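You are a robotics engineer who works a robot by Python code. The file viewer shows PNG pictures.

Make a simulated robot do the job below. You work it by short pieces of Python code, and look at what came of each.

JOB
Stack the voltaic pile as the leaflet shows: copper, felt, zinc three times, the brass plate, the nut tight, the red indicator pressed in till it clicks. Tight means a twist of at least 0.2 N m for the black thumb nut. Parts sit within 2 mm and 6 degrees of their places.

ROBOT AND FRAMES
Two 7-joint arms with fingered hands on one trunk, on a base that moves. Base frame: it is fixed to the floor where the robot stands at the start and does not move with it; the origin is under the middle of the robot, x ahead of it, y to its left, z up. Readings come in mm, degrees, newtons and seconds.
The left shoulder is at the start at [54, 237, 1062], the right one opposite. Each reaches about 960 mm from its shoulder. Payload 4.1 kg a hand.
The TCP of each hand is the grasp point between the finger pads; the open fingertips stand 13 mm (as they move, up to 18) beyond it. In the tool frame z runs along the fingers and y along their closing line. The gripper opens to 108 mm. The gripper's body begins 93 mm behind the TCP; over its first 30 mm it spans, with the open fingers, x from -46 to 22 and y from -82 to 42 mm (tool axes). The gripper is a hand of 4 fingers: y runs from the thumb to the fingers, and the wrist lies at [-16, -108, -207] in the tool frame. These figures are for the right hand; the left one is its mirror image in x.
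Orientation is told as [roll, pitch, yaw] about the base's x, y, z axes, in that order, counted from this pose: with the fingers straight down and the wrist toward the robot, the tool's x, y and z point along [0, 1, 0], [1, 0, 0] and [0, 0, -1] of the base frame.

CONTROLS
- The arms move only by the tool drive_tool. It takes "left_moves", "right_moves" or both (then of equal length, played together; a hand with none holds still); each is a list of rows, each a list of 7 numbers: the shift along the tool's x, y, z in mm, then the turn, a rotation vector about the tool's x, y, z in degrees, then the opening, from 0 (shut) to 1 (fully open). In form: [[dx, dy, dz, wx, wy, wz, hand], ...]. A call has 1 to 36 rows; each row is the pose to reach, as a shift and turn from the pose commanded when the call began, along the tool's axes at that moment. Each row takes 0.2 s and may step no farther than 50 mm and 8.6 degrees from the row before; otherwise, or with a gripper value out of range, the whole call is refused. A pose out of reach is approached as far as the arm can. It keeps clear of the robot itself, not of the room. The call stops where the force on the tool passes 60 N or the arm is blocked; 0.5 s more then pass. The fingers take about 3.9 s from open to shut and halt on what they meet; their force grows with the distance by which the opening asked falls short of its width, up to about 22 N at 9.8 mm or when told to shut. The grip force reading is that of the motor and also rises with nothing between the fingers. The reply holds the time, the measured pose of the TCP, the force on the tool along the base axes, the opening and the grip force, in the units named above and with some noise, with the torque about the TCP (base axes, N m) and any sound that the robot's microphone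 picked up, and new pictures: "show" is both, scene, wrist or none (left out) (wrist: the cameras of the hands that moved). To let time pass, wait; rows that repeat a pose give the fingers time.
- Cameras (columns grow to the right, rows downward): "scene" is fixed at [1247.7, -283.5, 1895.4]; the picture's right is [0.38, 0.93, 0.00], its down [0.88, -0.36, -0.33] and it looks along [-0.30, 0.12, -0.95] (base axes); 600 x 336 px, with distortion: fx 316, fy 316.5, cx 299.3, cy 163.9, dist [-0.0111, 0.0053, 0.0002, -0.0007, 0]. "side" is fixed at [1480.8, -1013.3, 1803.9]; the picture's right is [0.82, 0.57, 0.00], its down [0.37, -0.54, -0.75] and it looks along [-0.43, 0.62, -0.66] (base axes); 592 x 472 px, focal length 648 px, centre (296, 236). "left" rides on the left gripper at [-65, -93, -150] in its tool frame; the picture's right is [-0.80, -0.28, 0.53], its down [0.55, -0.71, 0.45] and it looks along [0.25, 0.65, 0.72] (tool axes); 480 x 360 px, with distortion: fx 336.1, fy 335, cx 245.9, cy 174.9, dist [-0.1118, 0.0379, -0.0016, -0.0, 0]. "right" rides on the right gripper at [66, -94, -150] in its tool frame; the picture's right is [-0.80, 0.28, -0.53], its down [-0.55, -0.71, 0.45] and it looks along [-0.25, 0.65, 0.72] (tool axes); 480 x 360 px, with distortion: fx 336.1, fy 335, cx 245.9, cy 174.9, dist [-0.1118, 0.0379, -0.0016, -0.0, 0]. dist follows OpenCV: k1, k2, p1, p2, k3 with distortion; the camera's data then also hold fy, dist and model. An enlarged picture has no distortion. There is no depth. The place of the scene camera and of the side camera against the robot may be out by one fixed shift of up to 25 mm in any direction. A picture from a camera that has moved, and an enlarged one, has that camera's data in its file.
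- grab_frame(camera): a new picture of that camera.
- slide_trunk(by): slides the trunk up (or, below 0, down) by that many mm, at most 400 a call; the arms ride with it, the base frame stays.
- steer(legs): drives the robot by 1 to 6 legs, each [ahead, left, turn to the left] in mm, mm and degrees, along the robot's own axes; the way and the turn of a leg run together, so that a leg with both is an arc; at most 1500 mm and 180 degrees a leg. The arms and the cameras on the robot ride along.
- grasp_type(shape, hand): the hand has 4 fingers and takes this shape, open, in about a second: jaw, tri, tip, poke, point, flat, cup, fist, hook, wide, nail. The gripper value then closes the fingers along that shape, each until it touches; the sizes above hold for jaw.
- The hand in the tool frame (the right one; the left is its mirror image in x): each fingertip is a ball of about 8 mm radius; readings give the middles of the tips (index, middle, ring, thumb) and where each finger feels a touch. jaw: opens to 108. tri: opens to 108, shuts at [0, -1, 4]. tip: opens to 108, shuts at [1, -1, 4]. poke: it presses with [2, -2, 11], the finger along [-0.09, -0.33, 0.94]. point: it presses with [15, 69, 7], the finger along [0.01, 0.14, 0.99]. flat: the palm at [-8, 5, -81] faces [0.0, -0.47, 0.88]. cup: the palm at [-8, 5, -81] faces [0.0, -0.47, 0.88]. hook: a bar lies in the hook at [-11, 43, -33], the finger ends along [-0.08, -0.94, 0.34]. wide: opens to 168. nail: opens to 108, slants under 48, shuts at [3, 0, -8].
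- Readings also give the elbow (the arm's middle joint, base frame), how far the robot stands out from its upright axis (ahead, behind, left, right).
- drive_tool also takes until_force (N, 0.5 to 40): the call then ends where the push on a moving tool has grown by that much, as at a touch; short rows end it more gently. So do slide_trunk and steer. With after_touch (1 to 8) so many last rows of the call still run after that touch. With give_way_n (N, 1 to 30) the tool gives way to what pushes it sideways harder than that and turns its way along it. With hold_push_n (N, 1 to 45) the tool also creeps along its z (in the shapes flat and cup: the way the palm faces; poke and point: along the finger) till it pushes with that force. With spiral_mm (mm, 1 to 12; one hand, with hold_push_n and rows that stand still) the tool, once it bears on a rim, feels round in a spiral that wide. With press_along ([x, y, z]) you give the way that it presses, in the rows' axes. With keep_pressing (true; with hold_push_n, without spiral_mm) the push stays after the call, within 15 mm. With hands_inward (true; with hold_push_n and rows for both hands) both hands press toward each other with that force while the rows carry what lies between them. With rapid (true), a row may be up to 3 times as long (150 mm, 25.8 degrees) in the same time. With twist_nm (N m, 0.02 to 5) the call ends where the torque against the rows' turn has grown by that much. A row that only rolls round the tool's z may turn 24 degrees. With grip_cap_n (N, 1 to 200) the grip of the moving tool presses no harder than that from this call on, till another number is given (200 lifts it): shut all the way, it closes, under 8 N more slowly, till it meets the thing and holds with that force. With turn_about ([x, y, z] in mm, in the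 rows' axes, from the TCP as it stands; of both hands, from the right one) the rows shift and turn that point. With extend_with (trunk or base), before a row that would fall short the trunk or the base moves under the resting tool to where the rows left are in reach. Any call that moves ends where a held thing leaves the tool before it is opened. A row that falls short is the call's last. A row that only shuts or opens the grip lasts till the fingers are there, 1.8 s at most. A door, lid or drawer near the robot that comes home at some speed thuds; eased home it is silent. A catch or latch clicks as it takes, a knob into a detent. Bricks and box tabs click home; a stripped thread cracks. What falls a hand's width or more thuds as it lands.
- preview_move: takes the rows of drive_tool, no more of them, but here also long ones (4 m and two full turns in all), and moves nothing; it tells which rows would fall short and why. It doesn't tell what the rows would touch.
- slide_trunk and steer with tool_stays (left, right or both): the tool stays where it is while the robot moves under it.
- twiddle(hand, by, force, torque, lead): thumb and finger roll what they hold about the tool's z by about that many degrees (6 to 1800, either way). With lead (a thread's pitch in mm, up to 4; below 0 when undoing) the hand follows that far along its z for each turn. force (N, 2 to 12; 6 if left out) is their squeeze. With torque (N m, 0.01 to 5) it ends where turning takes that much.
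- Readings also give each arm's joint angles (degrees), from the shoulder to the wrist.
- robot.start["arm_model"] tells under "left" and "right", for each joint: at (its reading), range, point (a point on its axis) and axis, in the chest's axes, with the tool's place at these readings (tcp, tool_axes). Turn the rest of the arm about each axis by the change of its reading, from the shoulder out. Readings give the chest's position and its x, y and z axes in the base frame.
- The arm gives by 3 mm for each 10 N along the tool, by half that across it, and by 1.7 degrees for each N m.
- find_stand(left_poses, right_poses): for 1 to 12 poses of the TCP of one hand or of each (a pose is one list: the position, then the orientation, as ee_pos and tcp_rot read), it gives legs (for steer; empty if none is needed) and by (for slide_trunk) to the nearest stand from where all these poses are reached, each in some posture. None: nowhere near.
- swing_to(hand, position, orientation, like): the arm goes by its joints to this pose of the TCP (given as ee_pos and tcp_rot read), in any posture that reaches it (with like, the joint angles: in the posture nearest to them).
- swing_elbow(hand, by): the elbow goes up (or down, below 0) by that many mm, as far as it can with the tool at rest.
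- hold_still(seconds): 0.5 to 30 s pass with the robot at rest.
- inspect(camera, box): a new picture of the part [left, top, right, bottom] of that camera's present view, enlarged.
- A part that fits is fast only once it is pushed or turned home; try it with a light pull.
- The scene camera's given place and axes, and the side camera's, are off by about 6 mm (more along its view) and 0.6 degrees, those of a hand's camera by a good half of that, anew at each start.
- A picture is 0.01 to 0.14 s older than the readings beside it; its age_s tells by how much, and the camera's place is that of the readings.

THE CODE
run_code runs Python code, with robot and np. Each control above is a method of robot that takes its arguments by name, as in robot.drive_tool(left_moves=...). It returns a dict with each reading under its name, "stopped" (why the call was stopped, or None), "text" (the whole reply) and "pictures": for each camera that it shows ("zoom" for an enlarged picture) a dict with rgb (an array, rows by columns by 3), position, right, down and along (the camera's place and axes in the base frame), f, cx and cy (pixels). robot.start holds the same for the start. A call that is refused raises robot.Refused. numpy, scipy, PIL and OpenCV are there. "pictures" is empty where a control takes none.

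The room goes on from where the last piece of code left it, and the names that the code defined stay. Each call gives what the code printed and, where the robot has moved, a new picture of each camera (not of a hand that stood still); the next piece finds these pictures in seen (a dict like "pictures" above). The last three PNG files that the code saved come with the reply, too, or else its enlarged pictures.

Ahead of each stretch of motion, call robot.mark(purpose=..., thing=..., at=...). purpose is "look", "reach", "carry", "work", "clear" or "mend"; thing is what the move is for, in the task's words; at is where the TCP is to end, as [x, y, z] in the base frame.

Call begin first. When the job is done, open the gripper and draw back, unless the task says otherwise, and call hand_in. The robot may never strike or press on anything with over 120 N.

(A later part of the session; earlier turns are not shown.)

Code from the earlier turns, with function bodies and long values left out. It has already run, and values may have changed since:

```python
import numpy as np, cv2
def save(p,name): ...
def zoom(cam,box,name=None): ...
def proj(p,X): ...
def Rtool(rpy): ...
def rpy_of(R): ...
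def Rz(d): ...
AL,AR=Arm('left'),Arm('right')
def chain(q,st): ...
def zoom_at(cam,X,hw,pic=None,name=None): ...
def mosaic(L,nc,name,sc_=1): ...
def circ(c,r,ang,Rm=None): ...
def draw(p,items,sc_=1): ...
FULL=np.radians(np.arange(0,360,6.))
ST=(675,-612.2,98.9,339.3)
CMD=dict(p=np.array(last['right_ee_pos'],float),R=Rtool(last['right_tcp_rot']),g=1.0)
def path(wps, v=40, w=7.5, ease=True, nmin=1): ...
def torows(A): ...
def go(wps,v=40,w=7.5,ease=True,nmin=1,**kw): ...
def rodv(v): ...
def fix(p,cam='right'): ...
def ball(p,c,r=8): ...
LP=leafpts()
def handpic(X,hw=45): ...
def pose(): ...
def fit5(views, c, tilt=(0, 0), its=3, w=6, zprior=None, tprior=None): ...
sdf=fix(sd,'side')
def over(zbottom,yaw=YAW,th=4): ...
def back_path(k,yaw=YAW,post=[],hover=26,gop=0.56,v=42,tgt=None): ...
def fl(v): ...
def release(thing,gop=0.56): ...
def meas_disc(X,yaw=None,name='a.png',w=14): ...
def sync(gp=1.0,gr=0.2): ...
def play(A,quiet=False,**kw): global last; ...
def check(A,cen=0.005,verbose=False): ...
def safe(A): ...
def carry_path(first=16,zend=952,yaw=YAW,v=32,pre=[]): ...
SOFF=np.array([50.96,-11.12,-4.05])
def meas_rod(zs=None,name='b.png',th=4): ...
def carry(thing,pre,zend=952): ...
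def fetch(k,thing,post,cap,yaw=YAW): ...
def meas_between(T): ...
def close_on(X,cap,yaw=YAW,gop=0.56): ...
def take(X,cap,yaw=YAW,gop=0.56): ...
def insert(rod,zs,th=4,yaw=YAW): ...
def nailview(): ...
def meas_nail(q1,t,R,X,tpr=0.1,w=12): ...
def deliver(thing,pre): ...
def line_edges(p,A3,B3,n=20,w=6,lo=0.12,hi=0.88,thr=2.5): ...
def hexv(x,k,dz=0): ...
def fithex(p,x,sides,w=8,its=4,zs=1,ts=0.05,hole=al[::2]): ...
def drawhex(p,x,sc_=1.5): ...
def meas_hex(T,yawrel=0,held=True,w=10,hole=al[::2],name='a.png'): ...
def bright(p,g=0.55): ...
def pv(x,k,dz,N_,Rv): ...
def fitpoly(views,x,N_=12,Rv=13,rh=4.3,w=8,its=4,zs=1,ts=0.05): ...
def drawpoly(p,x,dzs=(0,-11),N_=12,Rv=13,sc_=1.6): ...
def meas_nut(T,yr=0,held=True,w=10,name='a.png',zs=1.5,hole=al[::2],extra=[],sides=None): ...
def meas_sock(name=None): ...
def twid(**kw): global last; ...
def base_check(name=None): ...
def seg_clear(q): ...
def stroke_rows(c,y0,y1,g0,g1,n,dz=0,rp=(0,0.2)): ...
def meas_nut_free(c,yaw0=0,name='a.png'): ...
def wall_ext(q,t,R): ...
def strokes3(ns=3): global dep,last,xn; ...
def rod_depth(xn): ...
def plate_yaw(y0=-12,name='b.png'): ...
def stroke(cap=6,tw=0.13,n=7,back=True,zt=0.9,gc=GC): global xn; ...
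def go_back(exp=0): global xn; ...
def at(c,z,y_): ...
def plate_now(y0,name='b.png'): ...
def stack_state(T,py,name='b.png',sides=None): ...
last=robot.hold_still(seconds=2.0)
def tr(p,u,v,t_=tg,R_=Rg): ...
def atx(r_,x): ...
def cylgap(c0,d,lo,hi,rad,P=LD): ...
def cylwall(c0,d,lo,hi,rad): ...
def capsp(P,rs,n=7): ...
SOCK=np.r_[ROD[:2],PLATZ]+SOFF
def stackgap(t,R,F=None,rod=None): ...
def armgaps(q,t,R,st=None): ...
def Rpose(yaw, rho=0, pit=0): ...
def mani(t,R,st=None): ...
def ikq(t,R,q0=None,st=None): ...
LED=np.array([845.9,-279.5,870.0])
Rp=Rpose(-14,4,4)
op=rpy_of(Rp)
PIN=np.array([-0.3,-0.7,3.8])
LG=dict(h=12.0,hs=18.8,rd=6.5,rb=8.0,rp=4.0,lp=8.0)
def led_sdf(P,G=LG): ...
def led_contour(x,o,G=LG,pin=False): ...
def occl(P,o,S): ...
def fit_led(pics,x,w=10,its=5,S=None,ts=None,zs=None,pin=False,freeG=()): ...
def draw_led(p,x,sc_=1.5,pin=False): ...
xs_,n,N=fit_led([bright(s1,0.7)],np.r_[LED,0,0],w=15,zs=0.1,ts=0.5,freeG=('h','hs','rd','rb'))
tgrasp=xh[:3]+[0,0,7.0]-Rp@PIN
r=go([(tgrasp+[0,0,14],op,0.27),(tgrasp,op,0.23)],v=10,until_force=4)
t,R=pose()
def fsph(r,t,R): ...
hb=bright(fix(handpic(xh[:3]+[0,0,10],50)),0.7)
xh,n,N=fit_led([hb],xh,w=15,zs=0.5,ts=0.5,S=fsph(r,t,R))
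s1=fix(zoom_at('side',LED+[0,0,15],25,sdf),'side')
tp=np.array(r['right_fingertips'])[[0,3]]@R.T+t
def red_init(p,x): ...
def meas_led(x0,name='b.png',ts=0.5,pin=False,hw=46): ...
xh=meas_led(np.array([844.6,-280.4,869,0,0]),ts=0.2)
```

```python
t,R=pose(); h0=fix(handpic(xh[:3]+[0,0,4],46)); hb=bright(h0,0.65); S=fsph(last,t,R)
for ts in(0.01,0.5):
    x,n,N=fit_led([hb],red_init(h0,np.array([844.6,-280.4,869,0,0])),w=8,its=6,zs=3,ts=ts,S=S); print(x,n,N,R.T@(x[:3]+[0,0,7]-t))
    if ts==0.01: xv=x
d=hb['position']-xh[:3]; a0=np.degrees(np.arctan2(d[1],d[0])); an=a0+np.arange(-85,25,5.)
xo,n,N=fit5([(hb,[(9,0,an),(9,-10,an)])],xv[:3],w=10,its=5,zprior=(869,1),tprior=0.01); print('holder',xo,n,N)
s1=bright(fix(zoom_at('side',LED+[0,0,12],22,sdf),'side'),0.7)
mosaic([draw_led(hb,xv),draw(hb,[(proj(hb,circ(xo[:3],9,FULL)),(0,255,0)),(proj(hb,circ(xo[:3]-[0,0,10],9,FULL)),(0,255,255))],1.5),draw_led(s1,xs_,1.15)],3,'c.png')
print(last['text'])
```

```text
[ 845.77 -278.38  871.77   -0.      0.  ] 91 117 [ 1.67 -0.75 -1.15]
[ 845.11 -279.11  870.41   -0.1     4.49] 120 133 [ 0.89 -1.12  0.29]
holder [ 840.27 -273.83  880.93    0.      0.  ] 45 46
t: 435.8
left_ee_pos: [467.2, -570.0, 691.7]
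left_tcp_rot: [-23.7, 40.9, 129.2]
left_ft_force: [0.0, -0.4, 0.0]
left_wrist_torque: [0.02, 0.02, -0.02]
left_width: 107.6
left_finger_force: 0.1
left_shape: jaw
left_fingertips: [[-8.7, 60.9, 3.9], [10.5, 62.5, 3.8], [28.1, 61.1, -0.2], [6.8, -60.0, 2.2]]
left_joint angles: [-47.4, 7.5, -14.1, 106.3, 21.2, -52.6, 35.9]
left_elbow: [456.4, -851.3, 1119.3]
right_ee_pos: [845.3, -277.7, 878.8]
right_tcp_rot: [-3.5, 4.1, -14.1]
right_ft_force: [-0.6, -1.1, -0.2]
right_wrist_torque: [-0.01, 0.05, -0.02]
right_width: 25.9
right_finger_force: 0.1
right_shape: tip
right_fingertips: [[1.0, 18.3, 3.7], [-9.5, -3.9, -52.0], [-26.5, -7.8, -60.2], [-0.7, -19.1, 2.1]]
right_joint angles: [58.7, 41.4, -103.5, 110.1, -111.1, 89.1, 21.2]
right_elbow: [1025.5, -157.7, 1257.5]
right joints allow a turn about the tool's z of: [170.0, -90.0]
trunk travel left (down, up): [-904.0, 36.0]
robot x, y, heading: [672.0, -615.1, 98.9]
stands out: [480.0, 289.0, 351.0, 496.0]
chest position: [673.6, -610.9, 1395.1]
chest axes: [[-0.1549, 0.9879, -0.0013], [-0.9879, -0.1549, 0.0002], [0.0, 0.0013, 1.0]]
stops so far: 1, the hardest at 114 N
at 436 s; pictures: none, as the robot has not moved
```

View /workdir/runs/start0/c.png

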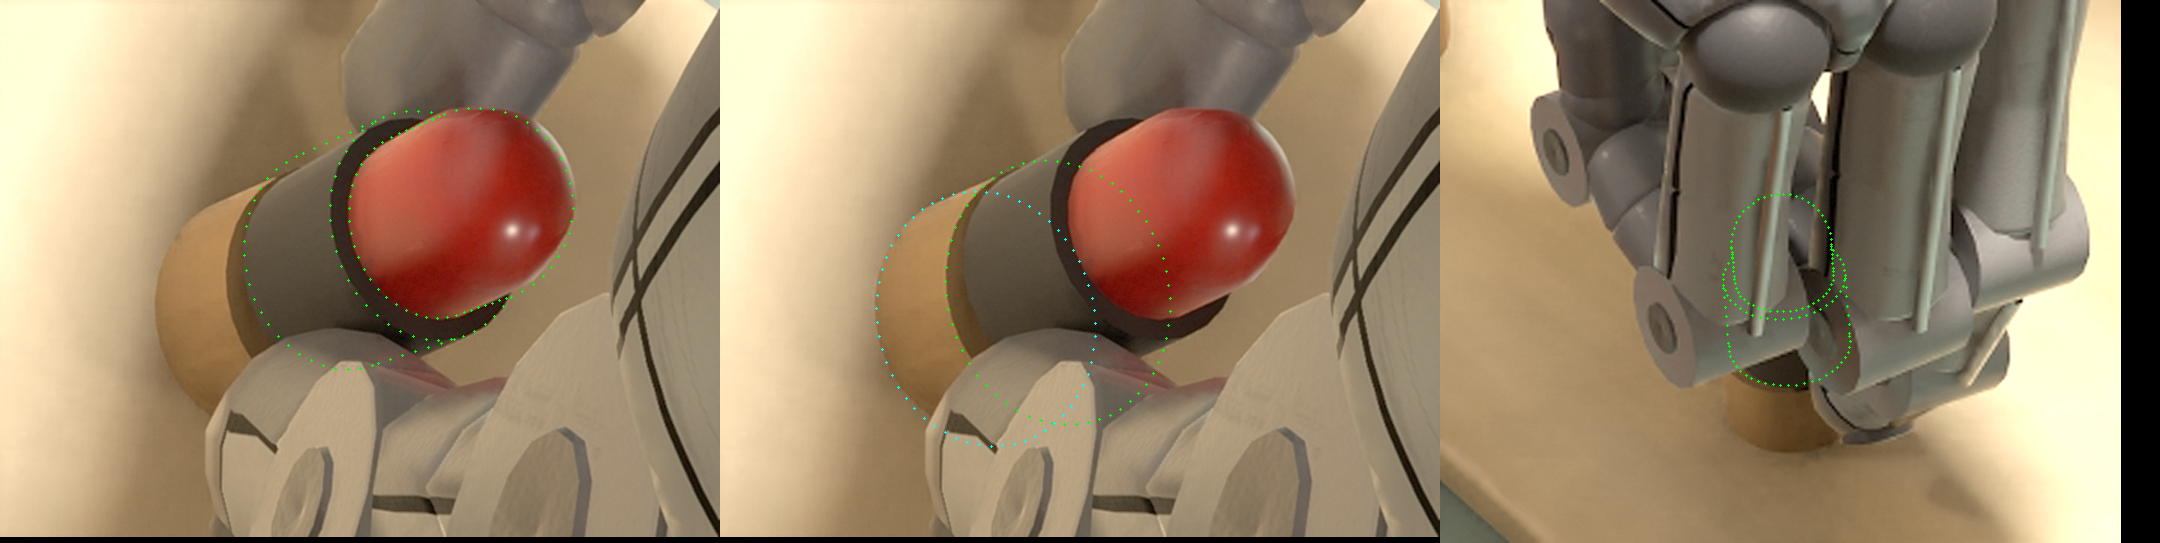

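```python
t,R=pose(); p1=CMD['p']+R@np.array([0.9,0,0])+[0,0,2.5]
r=play([np.r_[p1,op,0.23],np.r_[p1,op,0.0],np.r_[p1,op,0.0]],grip_cap_n=4)
xh=meas_led(xh,ts=1)
```

```text
t 437.3 pos [ 845.8  -278.85  879.81] [ -3.66   4.07 -14.06] err [-0.41  0.51 -0.31] F [0.5, -0.2, -0.5] T [-0.01, -0.01, 0.01] w 8.2 ff 4.3 stopped None
   q [  59.   42. -103.  110. -111.   89.   21.] sw 77 clr [156, 134, 114, 248, 153] tips [[1.4, 13.7, 5.1], [-9.7, -4.6, -56.6], [0.0, -14.7, 4.4]]
    {'right_mean force': [0.12, 0.1, 0.01], 'right_touch': [[-0.4, 6.8, 4.9], None, None, [0.2, -8.5, 2.5]], 'stops so far': '1, the hardest at 114 N'}
LED [ 843.93 -278.97  870.73    0.36    1.34] (76, 80) grip point in tool [-0.43 -1.47  2.23] axis in tool (deg) [-3.68 -2.69] tcp [ 845.8  -278.85  879.81]
at 437 s; pictures: scene, right, side, b.png
```

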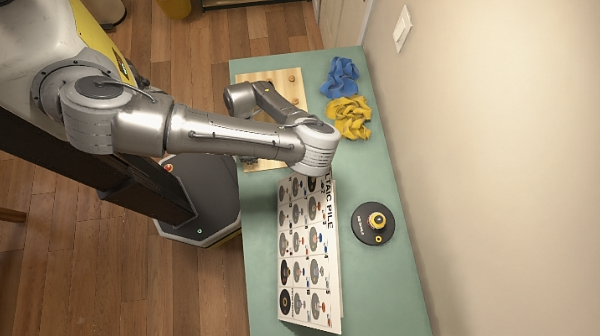

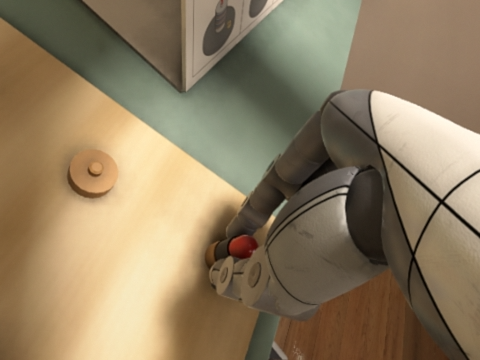

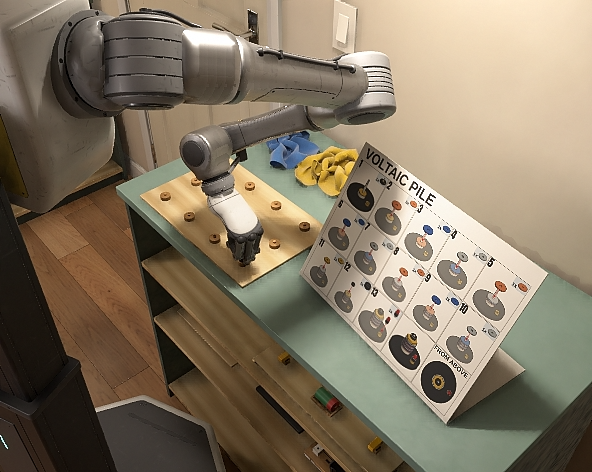

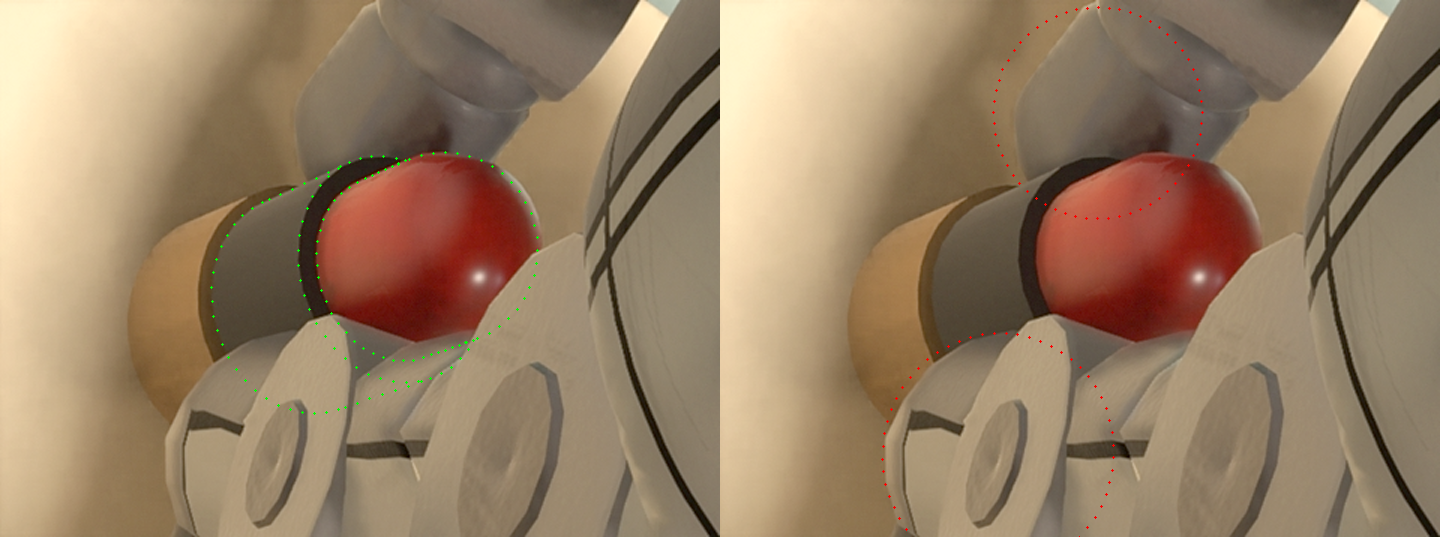

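```python
t,R=pose(); LT0=R.T@(xh[:3]-t); LA0=R.T@rodv([xh[3],xh[4],0])[:,2]
def led_pred(Lp,La):
    t,R=pose(); a=R@La; return np.r_[t+R@Lp,np.degrees(-np.arcsin(a[1])),np.degrees(np.arcsin(a[0]))]
robot.mark(purpose='carry',thing='red indicator',at=[1251.5,-12.5,892])
p0=CMD['p'].copy()
r=play([np.r_[p0+d,op,0] for d in([0,0,2],[0,0,6],[0,0,12],[0,1,20],[0,5,30],[0,12,38],[0,16,41])])
xh=meas_led(led_pred(LT0,LA0),ts=1.5)
s1=bright(fix(zoom_at('side',xh[:3]+[0,0,8],22,sdf),'side'),0.7); s2=bright(fix(zoom_at('side',xh[:3]+[0,0,130],110,sdf),'side'),0.8)
mosaic([draw_led(s1,xh,1.3,pin=True),draw(s2,[],1.3)],2,'c.png')
```

```text
t 439.1 pos [ 845.1  -263.47  924.39] [ -4.2    3.68 -14.19] err [-0.7  -0.62  3.58] F [-0.2, 0.2, -0.1] T [0.02, 0.0, 0.01] w 7.5 ff 3.5 stopped None
   q [  63.   44. -101.  114. -106.   92.   20.] sw 76 clr [182, 164, 136, 258, 164] tips [[1.4, 13.7, 5.1], [-9.4, -3.7, -59.4], [0.0, -14.7, 4.4]]
    {'right_touch': [[-0.2, 7.1, 5.1], None, None, [0.8, -8.7, 3.5]], 'stops so far': '1, the hardest at 114 N'}
LED [ 842.38 -262.87  916.89   -0.57    2.2 ] (77, 80) grip point in tool [ 0.1  -2.5   0.67] axis in tool (deg) [-3.1  -1.69] tcp [ 845.1  -263.47  924.39]
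at 439 s; pictures: scene, right, side, b.png, c.png
```

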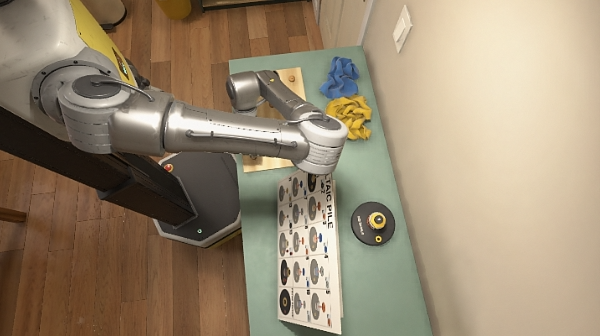

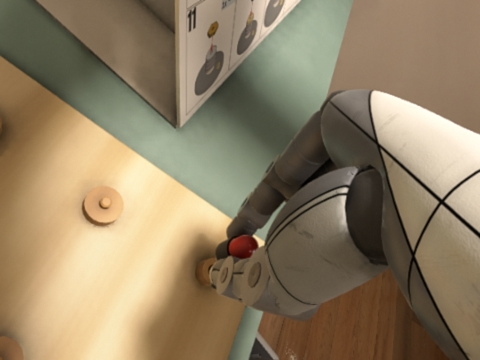

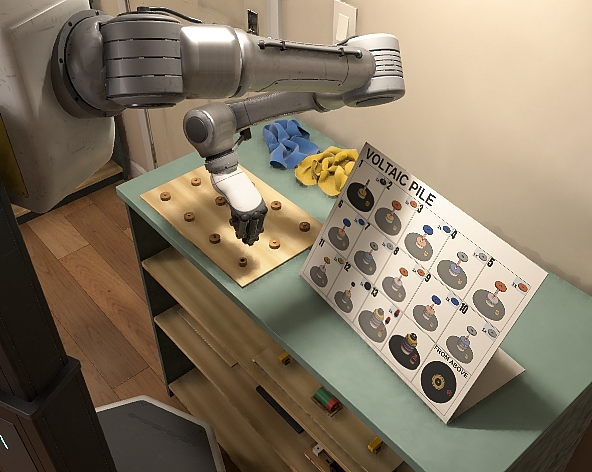

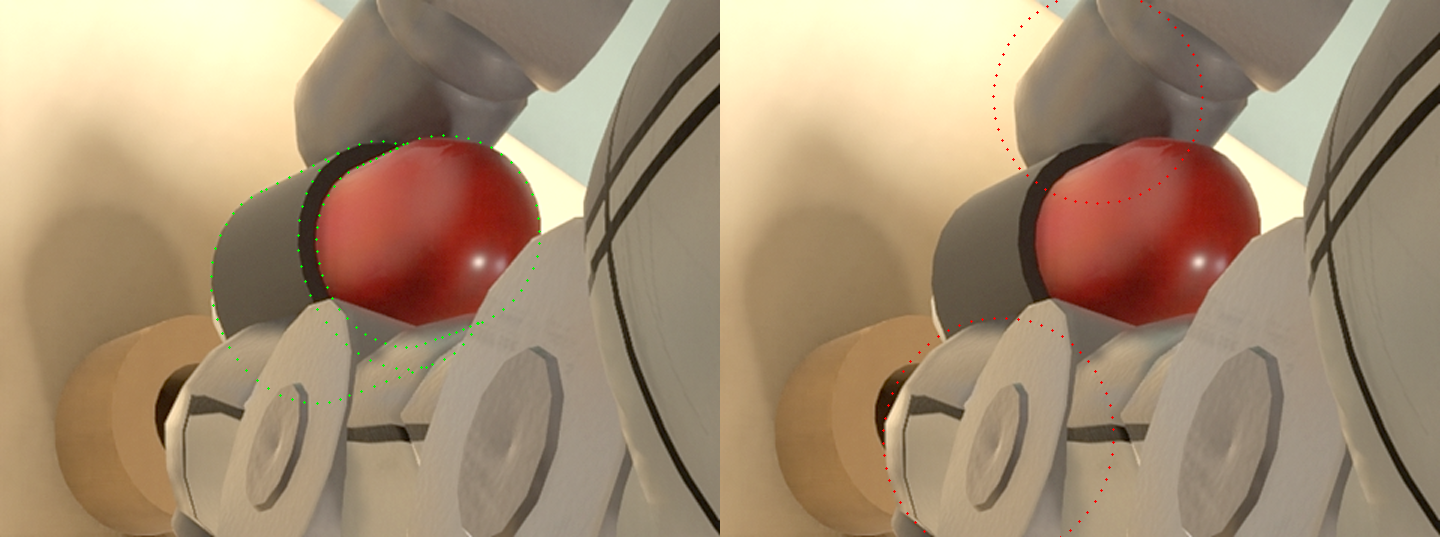

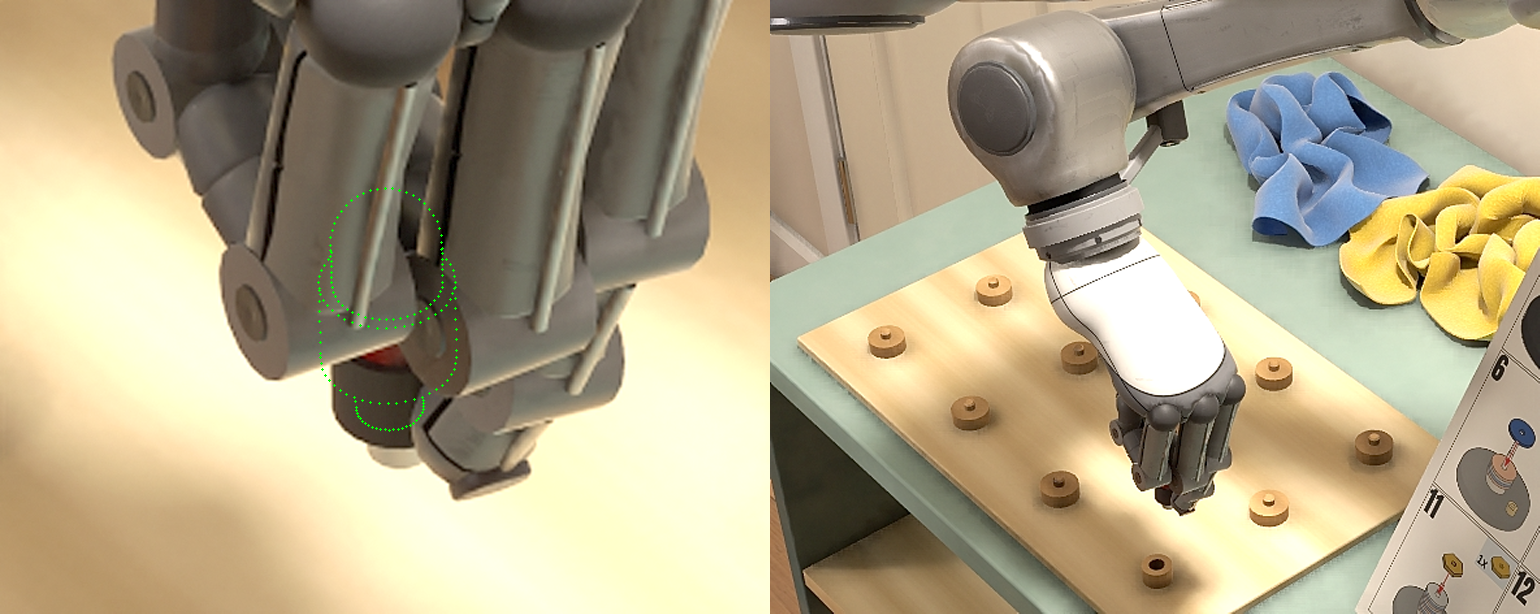

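```python
q=np.array(last['right_joint angles']); C=chain(q,ST); t,R=pose(); d6=(C[3]-C[4])/65; d7=(C[5]-C[4])/170
print('wrist by chain',C[4],'by tool',t+R@[-16,-108,-207])
def ring(c,d,r_):
    a=np.cross(d,[0.3,0.2,1.]); a/=np.linalg.norm(a); return circ(c,r_,FULL,np.array([a,np.cross(d,a),d]).T)
def draw_wrist(p,q,t,R,sc_=2):
    C=chain(q,ST); d6=(C[3]-C[4])/65; d7=(C[5]-C[4])/170; w=t+R@[-16,-108,-207]
    return draw(p,[(proj(p,ring(w-50*d6,d6,42)),(255,0,0)),(proj(p,ring(w+25*d6,d6,42)),(255,128,0)),(proj(p,ring(w+55*d7,d7,44)),(0,255,0)),(proj(p,ring(w+100*d7,d7,36)),(0,255,255)),(proj(p,LP),(255,0,255))],sc_)
s2=bright(fix(zoom_at('side',C[4]-[0,0,40],65,sdf),'side'),0.8); save(draw_wrist(s2,q,t,R),'a.png')
# thumb joints from the hand camera (cap centres), with known link lengths
h0=fix(zoom('right',[195,225,295,315])); save(draw(bright(h0,0.65),[],2),'b.png')
```

```text
wrist by chain [ 753.39 -241.65 1137.82] by tool [ 753.34 -241.11 1138.52]
at 439 s; pictures: a.png, b.png
```

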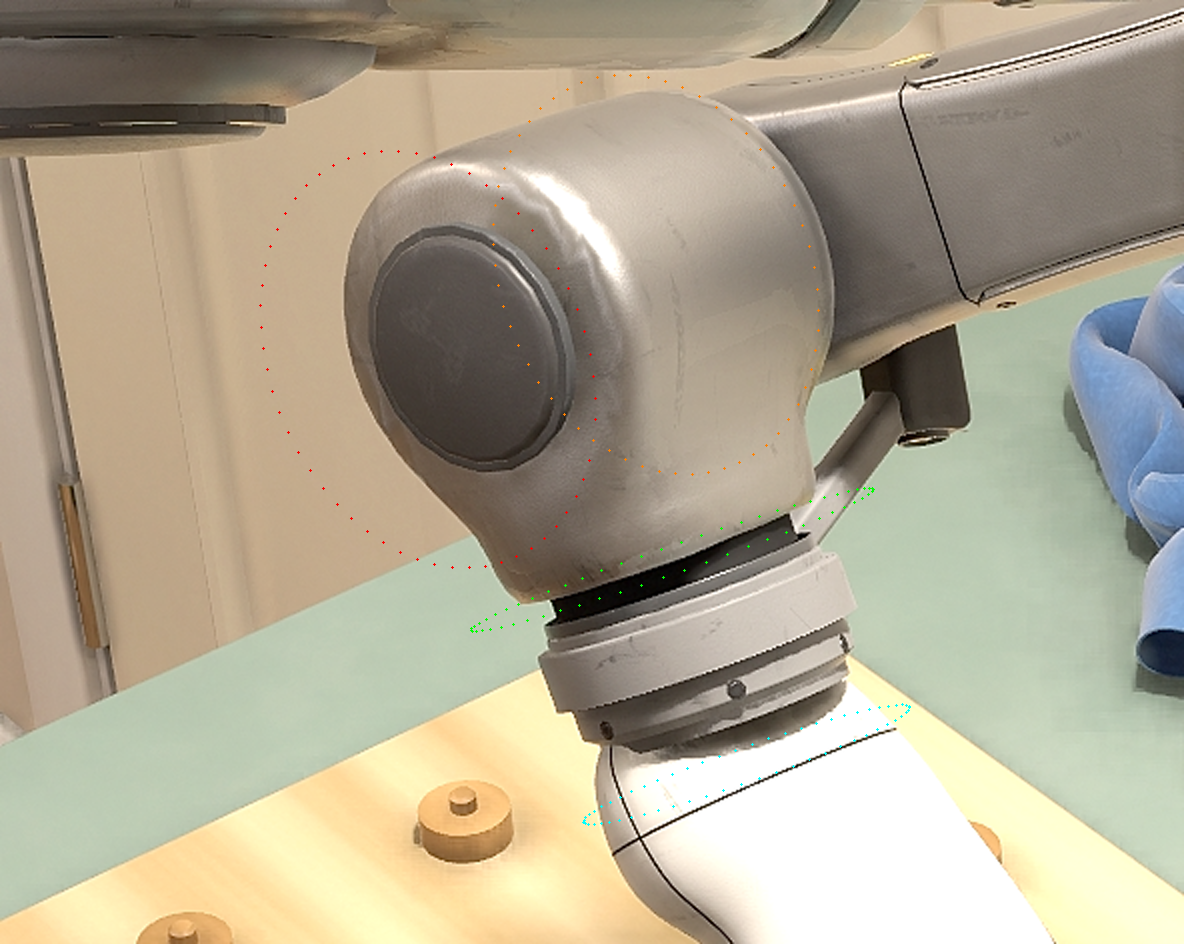

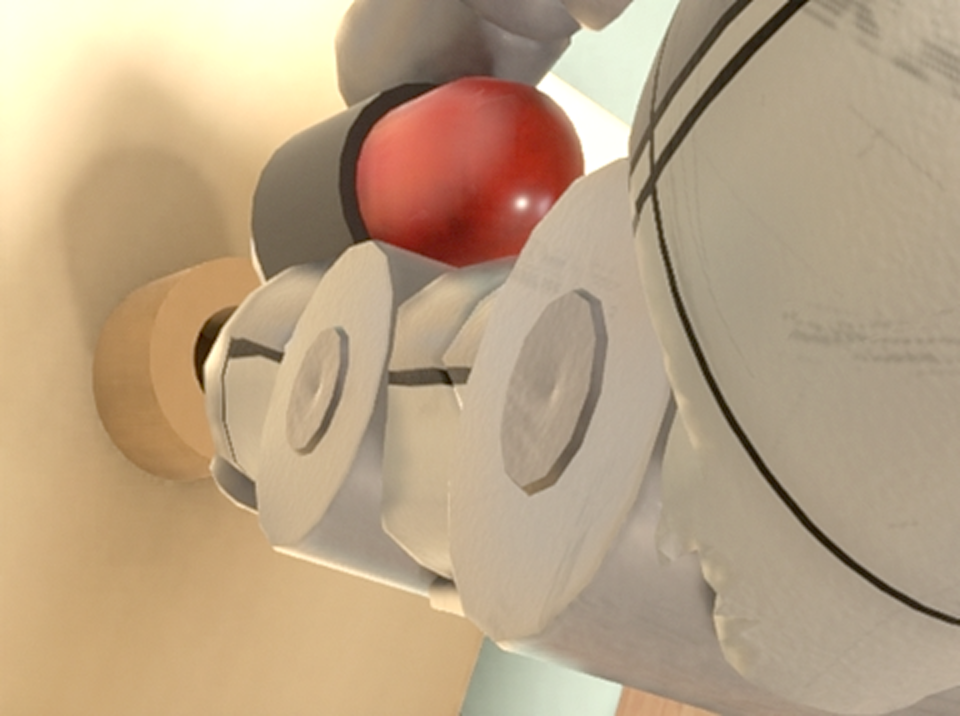

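```python
for nm,uv,xs__ in(('IP',(317,388),(8,9.5,11,12.5)),('MCP',(551,392),(11,13,15))):
    print(nm,[np.round(atx(tr(h0,uv[0]/2,uv[1]/2,t,R),x_),1) for x_ in xs__])
sI=fix(zoom_at('side',xh[:3]+[0,0,8],22,sdf),'side')
print('side IP cap',[np.round(atx(tr(sI,141/1.3,96/1.3,t+[1,0,-4.5],R),x_),1) for x_ in(-8,-9.5)], 'side LED bottom',np.round(atx(tr(sI,399/1.3,399/1.3,t+[1,0,-4.5],R),-0.3),1))
def mkF(dy=0):
    return np.vstack([capsp([[0,-16-dy,4],[1,-30-dy*0.8,-16],[2,-41-dy*0.5,-53]],[9,12,13]),capsp([[1,15+dy,5],[2,31+dy,-8],[5,42+dy,-33],[10,36,-85]],[9,11,11,11]),
  capsp([[-10,36,-85],[-10,28,-41],[-10,0,-45]],[11,11,10]),capsp([[-30,34,-88],[-29,24,-44],[-28,-3,-50]],[11,11,10])])
LT0=np.array([-0.45,-0.6,10.2]); LA0=np.array([-np.sin(np.radians(3.4)),-np.sin(np.radians(2.2)),-1]); LA0/=np.linalg.norm(LA0)
for yaw in(45,50,55,60):
    for rho,pit in((3.4,4),(3.4,6),(3.4,8),(6,6)):
        R_=Rpose(yaw,rho,pit); t_=SOCK-R_@LT0; q_,e=ikq(t_,R_); print(yaw,rho,pit,'tcp z %.0f'%t_[2],'stack %.1f open %.1f'%(stackgap(t_,R_,mkF()[3:14]),stackgap(t_,R_,mkF(5)[3:14])),np.round(armgaps(q_,t_,R_)),np.round(q_),'sw %.0f'%AR.swivel(q_),'LED tilt %.1f'%np.degrees(np.arccos((R_@LA0)[2])))
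```

```text
IP [array([  8. , -24.8, -15.8]), array([  9.5, -26.6, -19.5]), array([ 11. , -28.3, -23.2]), array([ 12.5, -30.1, -27. ])]
MCP [array([ 11. , -35.8, -51. ]), array([ 13. , -37.9, -54.9]), array([ 15. , -39.9, -58.8])]
side IP cap [array([ -8. , -42.3, -13.9]), array([ -9.5, -40.4, -16. ])] side LED bottom [-0.3 -0.8  7.9]
45 3.4 4 tcp z 888 stack 1.9 open 2.3 [ 8. 57. 46.] [  58.   77. -108.   71. -121.   31.  -87.] sw 35 LED tilt 1.8
45 3.4 6 tcp z 888 stack 1.9 open 2.1 [15. 57. 45.] [  57.   77. -107.   68. -115.   30.  -93.] sw 36 LED tilt 3.8
45 3.4 8 tcp z 888 stack 1.9 open 2.0 [22. 58. 44.] [  56.   78. -106.   66. -108.   30. -100.] sw 38 LED tilt 5.8
45 6 6 tcp z 888 stack -0.0 open 0.2 [19. 58. 44.] [  57.   77. -107.   68. -115.   33.  -94.] sw 37 LED tilt 4.6
50 3.4 4 tcp z 888 stack 4.6 open 5.2 [ 6. 59. 45.] [  58.   78. -109.   71. -122.   28.  -90.] sw 34 LED tilt 1.8
50 3.4 6 tcp z 888 stack 4.4 open 4.9 [13. 60. 44.] [  57.   78. -109.   69. -115.   27.  -97.] sw 35 LED tilt 3.8
50 3.4 8 tcp z 888 stack 4.3 open 4.7 [20. 60. 43.] [  56.   78. -108.   66. -107.   26. -105.] sw 37 LED tilt 5.8
50 6 6 tcp z 888 stack 2.5 open 3.0 [16. 60. 44.] [  58.   77. -108.   68. -115.   30.  -98.] sw 36 LED tilt 4.6
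55 3.4 4 tcp z 888 stack 7.3 open 8.2 [ 4. 54. 45.] [  59.   78. -111.   71. -123.   24.  -93.] sw 32 LED tilt 1.8
55 3.4 6 tcp z 888 stack 6.9 open 7.7 [11. 60. 44.] [  58.   78. -111.   68. -114.   23. -102.] sw 34 LED tilt 3.8
55 3.4 8 tcp z 888 stack 6.7 open 7.4 [18. 63. 43.] [  57.   78. -110.   66. -105.   22. -111.] sw 35 LED tilt 5.8
55 6 6 tcp z 888 stack 5.1 open 5.9 [13. 61. 43.] [  58.   77. -110.   69. -116.   26. -101.] sw 35 LED tilt 4.6
60 3.4 4 tcp z 888 stack 9.9 open 11.1 [ 2. 46. 45.] [  59.   78. -113.   71. -123.   20.  -96.] sw 31 LED tilt 1.8
60 3.4 6 tcp z 888 stack 9.5 open 10.5 [ 9. 52. 44.] [  59.   78. -114.   68. -112.   18. -107.] sw 32 LED tilt 3.8
60 3.4 8 tcp z 888 stack 9.1 open 10.1 [17. 58. 43.] [  58.   78. -113.   66. -101.   18. -118.] sw 34 LED tilt 5.8
60 6 6 tcp z 888 stack 7.6 open 8.7 [11. 53. 44.] [  59.   78. -112.   69. -115.   22. -105.] sw 33 LED tilt 4.6
at 439 s; pictures: 1245_zoom.png
```

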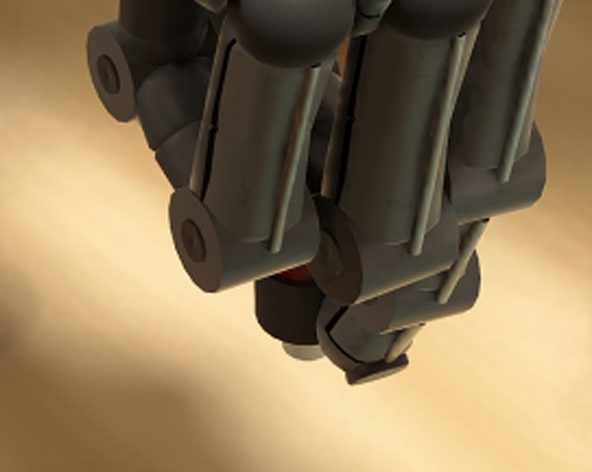

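```python
Rs=Rpose(50,3.4,6); os_=rpy_of(Rs); tseat=SOCK-Rs@LT0
def check2(A,verbose=True):
    o=np.array([ST[0],ST[1],1055+ST[3]]); q=np.array(last['right_joint angles']); out=[]
    F=np.vstack([mkF(),[[-0.3,-0.5,14,8]]])
    for a in A:
        R_=Rtool(a[3:6]); q,e=AR.ik(Rz(ST[2]).T@(a[:3]-o),Rz(ST[2]).T@R_,q,30,0.005); row=np.r_[stackgap(a[:3],R_,F),armgaps(q,a[:3],R_),AR.swivel(q),e]; out.append(row)
        if verbose: print(np.round(a[[0,1,2,5]]),np.round(row),np.round(q))
    return np.array(out)
o10=rpy_of(Rpose(-10,0,2))
A=path([([848,-150,930],rpy_of(Rpose(-14,2,3)),0),([912,10,938],o10,0),([1020,38,960],o10,0),([1130,17,978],rpy_of(Rpose(-4,0,3)),0),([1200,0,982],rpy_of(Rpose(18,2,5)),0),
        ([tseat[0]-6,tseat[1]+1,976],rpy_of(Rpose(42,3.4,6)),0),(np.r_[tseat[:2],952],os_,0)],v=36,w=7.5)
print(len(A),tseat,os_); G=check2(A)
print(robot.preview_move(right_moves=torows(A))['text'][:600])
```

```text
24 [1251.43  -11.27  887.99] [-3.42  5.99 49.64]
[ 845. -254.  925.  -14.] [327.  92.  61. 235.  76.   0.] [  63.   45. -101.  113. -106.   92.   19.]
[ 845. -228.  926.  -14.] [312.  95.  53. 231.  74.   0.] [  65.   45. -100.  110. -105.   91.   15.]
[ 846. -193.  928.  -14.] [293.  99.  53. 226.  73.   0.] [  66.   46. -100.  105. -104.   91.   10.]
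[ 848. -157.  930.  -14.] [276. 104.  61. 223.  72.   0.] [  67.   46.  -99.  100. -103.   91.    5.]
[ 851. -122.  931.  -14.] [260. 108.  67. 221.  70.   0.] [  69.   46.  -99.   95. -103.   91.   -0.]
[859. -87. 932. -13.] [242. 113.  65. 195.  69.   0.] [  70.   46.  -99.   89. -103.   91.   -6.]
[871. -54. 933. -12.] [225. 117.  73. 162.  68.   0.] [  70.   46.  -99.   84. -103.   90.  -12.]
[886. -22. 935. -11.] [208. 116.  68. 130.  66.   0.] [  71.   46.  -99.   79. -104.   89.  -18.]
[907.   6. 937. -10.] [189. 108.  47.  99.  65.   0.] [  71.   47.  -99.   75. -104.   88.  -24.]
[938.  22. 943. -10.] [165.  93.  33.  76.  63.   0.] [  71.   50.  -99.   73. -104.   86.  -28.]
[971.  32. 950. -10.] [141.  80.  39.  58.  62.   0.] [  71.   53.  -99.   72. -104.   85.  -32.]
[1006.   37.  957.  -10.] [121.  72.  56.  44.  60.   0.] [  71.   56. -100.   71. -105.   84.  -35.]
[1041.   37.  964.  -10.] [105.  70.  59.  37.  59.   0.] [  71.   60. -100.   72. -105.   82.  -38.]
[1075.   31.  970.   -8.] [80. 74. 57. 36. 57.  0.] [  70.   64. -100.   74. -106.   80.  -41.]
[1109.   22.  976.   -6.] [56. 64. 58. 39. 56.  0.] [  70.   68. -101.   76. -107.   77.  -45.]
[1143.   14.  979.   -2.] [38. 64. 60. 43. 54.  0.] [  69.   73. -101.   78. -109.   72.  -50.]
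[1169.    8.  981.    5.] [27. 63. 60. 52. 52.  0.] [  68.   77. -102.   79. -111.   67.  -58.]
[1188.    3.  982.   13.] [21. 62. 59. 62. 51.  0.] [  67.   80. -102.   80. -112.   62.  -65.]
[1205.   -1.  982.   20.] [19. 60. 60. 59. 49.  0.] [  67.   82. -102.   81. -113.   57.  -73.]
[1222.   -5.  981.   27.] [22. 58. 62. 54. 48.  0.] [  65.   84. -103.   80. -114.   52.  -81.]
[1236.   -8.  979.   35.] [27. 55. 64. 49. 47.  0.] [  64.   86. -103.   80. -114.   46.  -89.]
[1246.  -10.  975.   42.] [33. 50. 67. 46. 45.  0.] [  63.   87. -103.   79. -113.   40.  -97.]
[1250.  -11.  960.   48.] [26. 38. 68. 45. 43.  0.] [  61.   86. -104.   77. -113.   35. -101.]
[1251.  -11.  952.   50.] [23. 33. 68. 44. 42.  0.] [  60.   86. -104.   76. -113.   33. -103.]
every row is in reach
right fingertips at the last pose, as now bent (base frame): [[1260.0, -1.0, 944.0], [1258.0, -13.0, 1010.0], [1270.0, -26.0, 1019.0], [1242.0, -23.0, 948.0]]
at 439 s; pictures: scene, side
```

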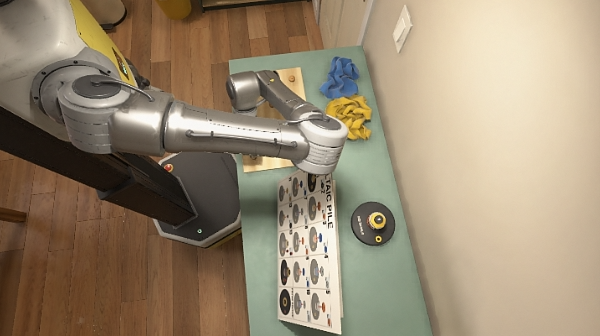

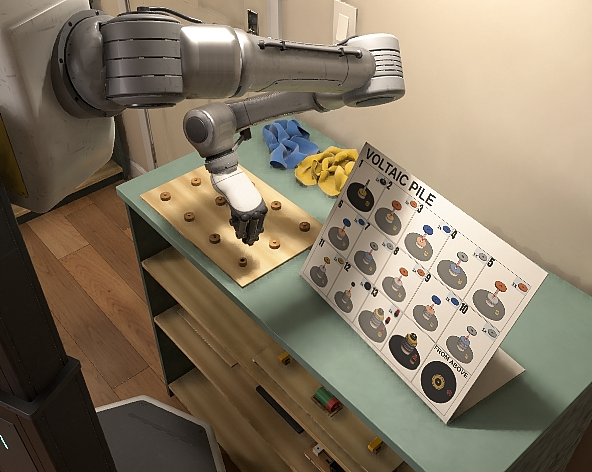

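```python
robot.mark(purpose='carry',thing='red indicator',at=fl(tseat+[0,0,4]))
r=play(A); t,R=pose(); q=np.array(r['right_joint angles']); print('gaps',armgaps(q,t,R))
xh=meas_led(led_pred(LT0,LA0),ts=1.5)
xs=meas_sock(); print('socket in tool',R.T@(xs-t))
p1=bright(fix(handpic(SOCK+[-10,0,10],70)),0.7)
s2=bright(fix(zoom_at('side',t+R@[-16,-108,-207],65,sdf),'side'),0.8)
mosaic([draw(p1,[(proj(p1,circ(xs,9.05,FULL)),(0,255,0)),(proj(p1,circ(xs,4.52,FULL)),(0,255,0))],1.8),draw_wrist(s2,q,t,R,1.4)],2,'c.png')
```

```text
t 445.2 pos [1252.72  -11.49  950.17] [-3.32  5.76 49.54] err [ 1.3  -0.22 -1.83] F [0.4, -0.7, -0.4] T [0.0, 0.0, 0.01] w 7.6 ff 4.0 stopped None
   q [  60.   86. -104.   77. -114.   33. -102.] sw 42 clr [328, 328, 151, 95, 94] tips [[0.9, 11.7, 4.6], [-9.4, -3.7, -59.4], [0.0, -14.7, 4.4]]
    {'right_touch': [[0.3, 6.6, 5.0], None, None, [0.1, -7.9, 3.5]], 'stops so far': '1, the hardest at 114 N'}
gaps [31.36 68.34 44.13]
LED [1251.9   -13.68  940.53   -2.96    2.66] (79, 83) grip point in tool [-0.65 -1.44  2.86] axis in tool (deg) [-3.42 -1.79] tcp [1252.72  -11.49  950.17]
socket [1251.43  -11.93  877.95] 138 138 -> rod [1200.47   -0.81]
socket in tool [ 4.87  6.09 71.81]
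at 445 s; pictures: scene, right, side, b.png, c.png
```

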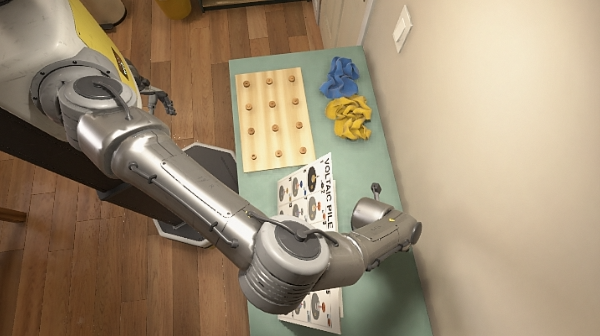

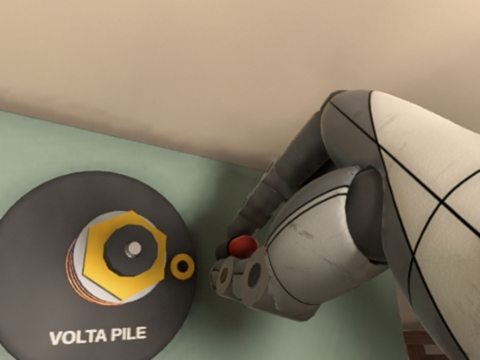

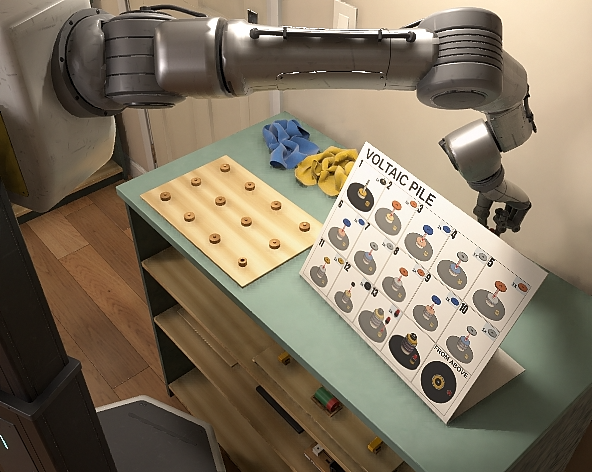

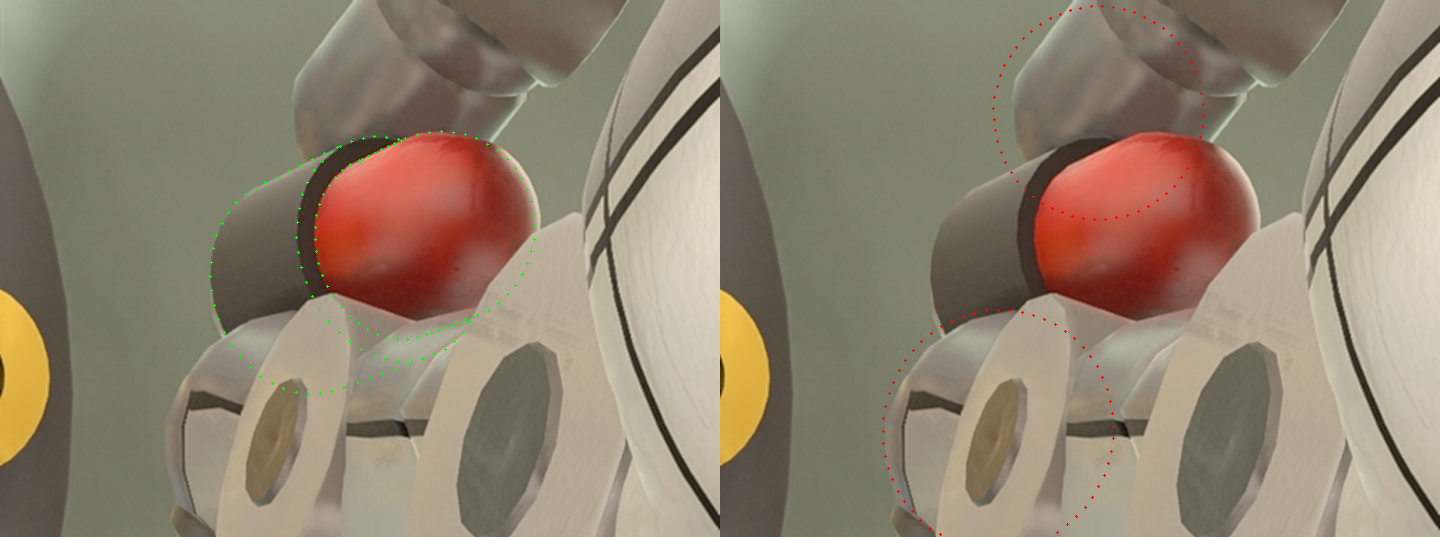

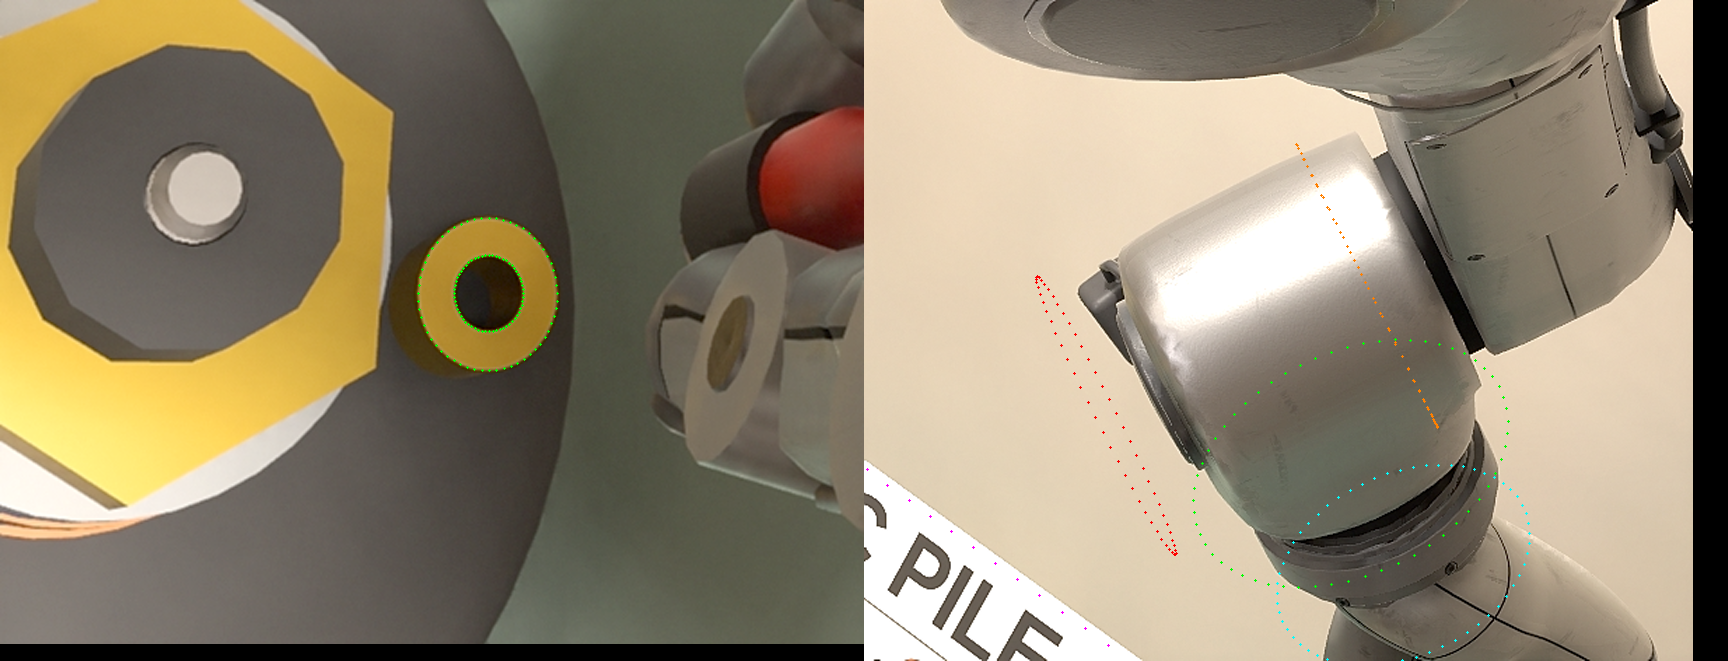

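```python
def meas_top(c,py=-15,name=None,sides=range(6)):
    pf=bright(fix(handpic(c,66)),0.75)
    x,n,N=fithex(pf,np.r_[c,0,0,py],[(k,0,.12,.88) for k in sides],w=14,hole=[],zs=0.05)
    x,n,N=fithex(pf,x,[(k,0,.12,.88) for k in sides],w=4,hole=[],zs=3)
    if name: save(drawhex(pf,x),name)
    print('plate',x,n,N); return x
xp=meas_top(np.r_[(xs-SOFF)[:2],925.3],name='a.png')
pf=bright(fix(handpic(xp[:3]+[0,0,13],44)),0.6)
xn,n,N=fitpoly([(pf,[(k,0) for k in range(12)],[])],np.r_[xp[:3]+[0,0,13],0,0,16.6],w=8,its=5,zs=1); print('nut',xn,n,N)
sd_=np.degrees(np.arctan2(xs[1]-xn[1],xs[0]-xn[0])); print('socket dir',sd_,'dist',np.linalg.norm((xs-xn[:3])[:2]),'plate-socket',xp[5]-sd_,'plate offset',xp[:2]-xn[:2])
LA0=np.array([-np.sin(np.radians(3.4)),-np.sin(np.radians(2.0)),-1]); LA0/=np.linalg.norm(LA0)
LT0=np.array([-0.8,-1.15,3.3])-7*LA0; TIP=LT0-8*LA0
Rs=Rpose(50,3.4,5); os_=rpy_of(Rs); e=xs+[0,0,7]-Rs@TIP
A=path([(e+[0,0,20],os_,0),(e,os_,0)],v=12); G=check2(A)
r=play(A,until_force=5); t,R=pose(); q=np.array(r['right_joint angles']); print('gaps',armgaps(q,t,R))
xh=meas_led(led_pred(LT0,LA0),ts=1.5)
p1=bright(fix(handpic(xs+[0,0,3],40)),0.6)
save(draw(p1,[(proj(p1,circ(xs,9.05,FULL)),(0,255,0)),(proj(p1,circ(xs,4.52,FULL)),(0,255,0))],2),'c.png')
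```

```text
plate [1200.14   -1.48  926.8     0.03   -2.58  -15.16] 99 123
nut [1200.47   -0.94  938.9     0.     -0.     16.66] 121 121
socket dir -12.171396252573501 dist 52.12859726670631 plate-socket -2.992751572633402 plate offset [-0.33 -0.54]
[1253.  -11.  947.   50.] [21. 30. 68. 44. 42.  0.] [  59.   85. -103.   76. -114.   32. -102.]
[1252.  -10.  938.   50.] [16. 25. 68. 43. 41.  0.] [  59.   84. -103.   75. -115.   32. -101.]
[1252.  -10.  927.   50.] [11. 19. 67. 43. 41.  0.] [  57.   83. -103.   74. -117.   31.  -99.]
[1252.  -10.  915.   50.] [ 8. 15. 65. 43. 40.  0.] [  56.   82. -103.   73. -118.   31.  -98.]
[1252.  -10.  906.   50.] [ 6. 13. 64. 43. 39.  0.] [  56.   81. -103.   72. -118.   30.  -97.]
[1252.  -10.  903.   50.] [ 5. 13. 63. 43. 39.  0.] [  55.   80. -103.   71. -118.   30.  -97.]
t 447.7 pos [1252.45  -10.12  904.1 ] [-3.52  4.99 49.59] err [ 0.35 -0.52  1.04] F [0.4, 0.5, -0.5] T [0.0, -0.01, -0.02] w 7.7 ff 4.0 stopped None
   q [  57.   80. -105.   72. -119.   30.  -95.] sw 38 clr [295, 295, 123, 76, 76] tips [[0.9, 11.7, 4.6], [-9.4, -3.7, -59.4], [0.0, -14.7, 4.4]]
    {'right_touch': [[0.0, 7.1, 5.4], None, None, [0.7, -9.4, 2.5]], 'stops so far': '1, the hardest at 114 N'}
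gaps [11.19 63.14 43.09]
LED [1251.46  -12.38  894.71   -2.92    2.48] (78, 82) grip point in tool [-0.56 -1.68  2.6 ] axis in tool (deg) [-3.51 -1.17] tcp [1252.45  -10.12  904.1 ]
at 448 s; pictures: scene, right, side, a.png, b.png, c.png
```

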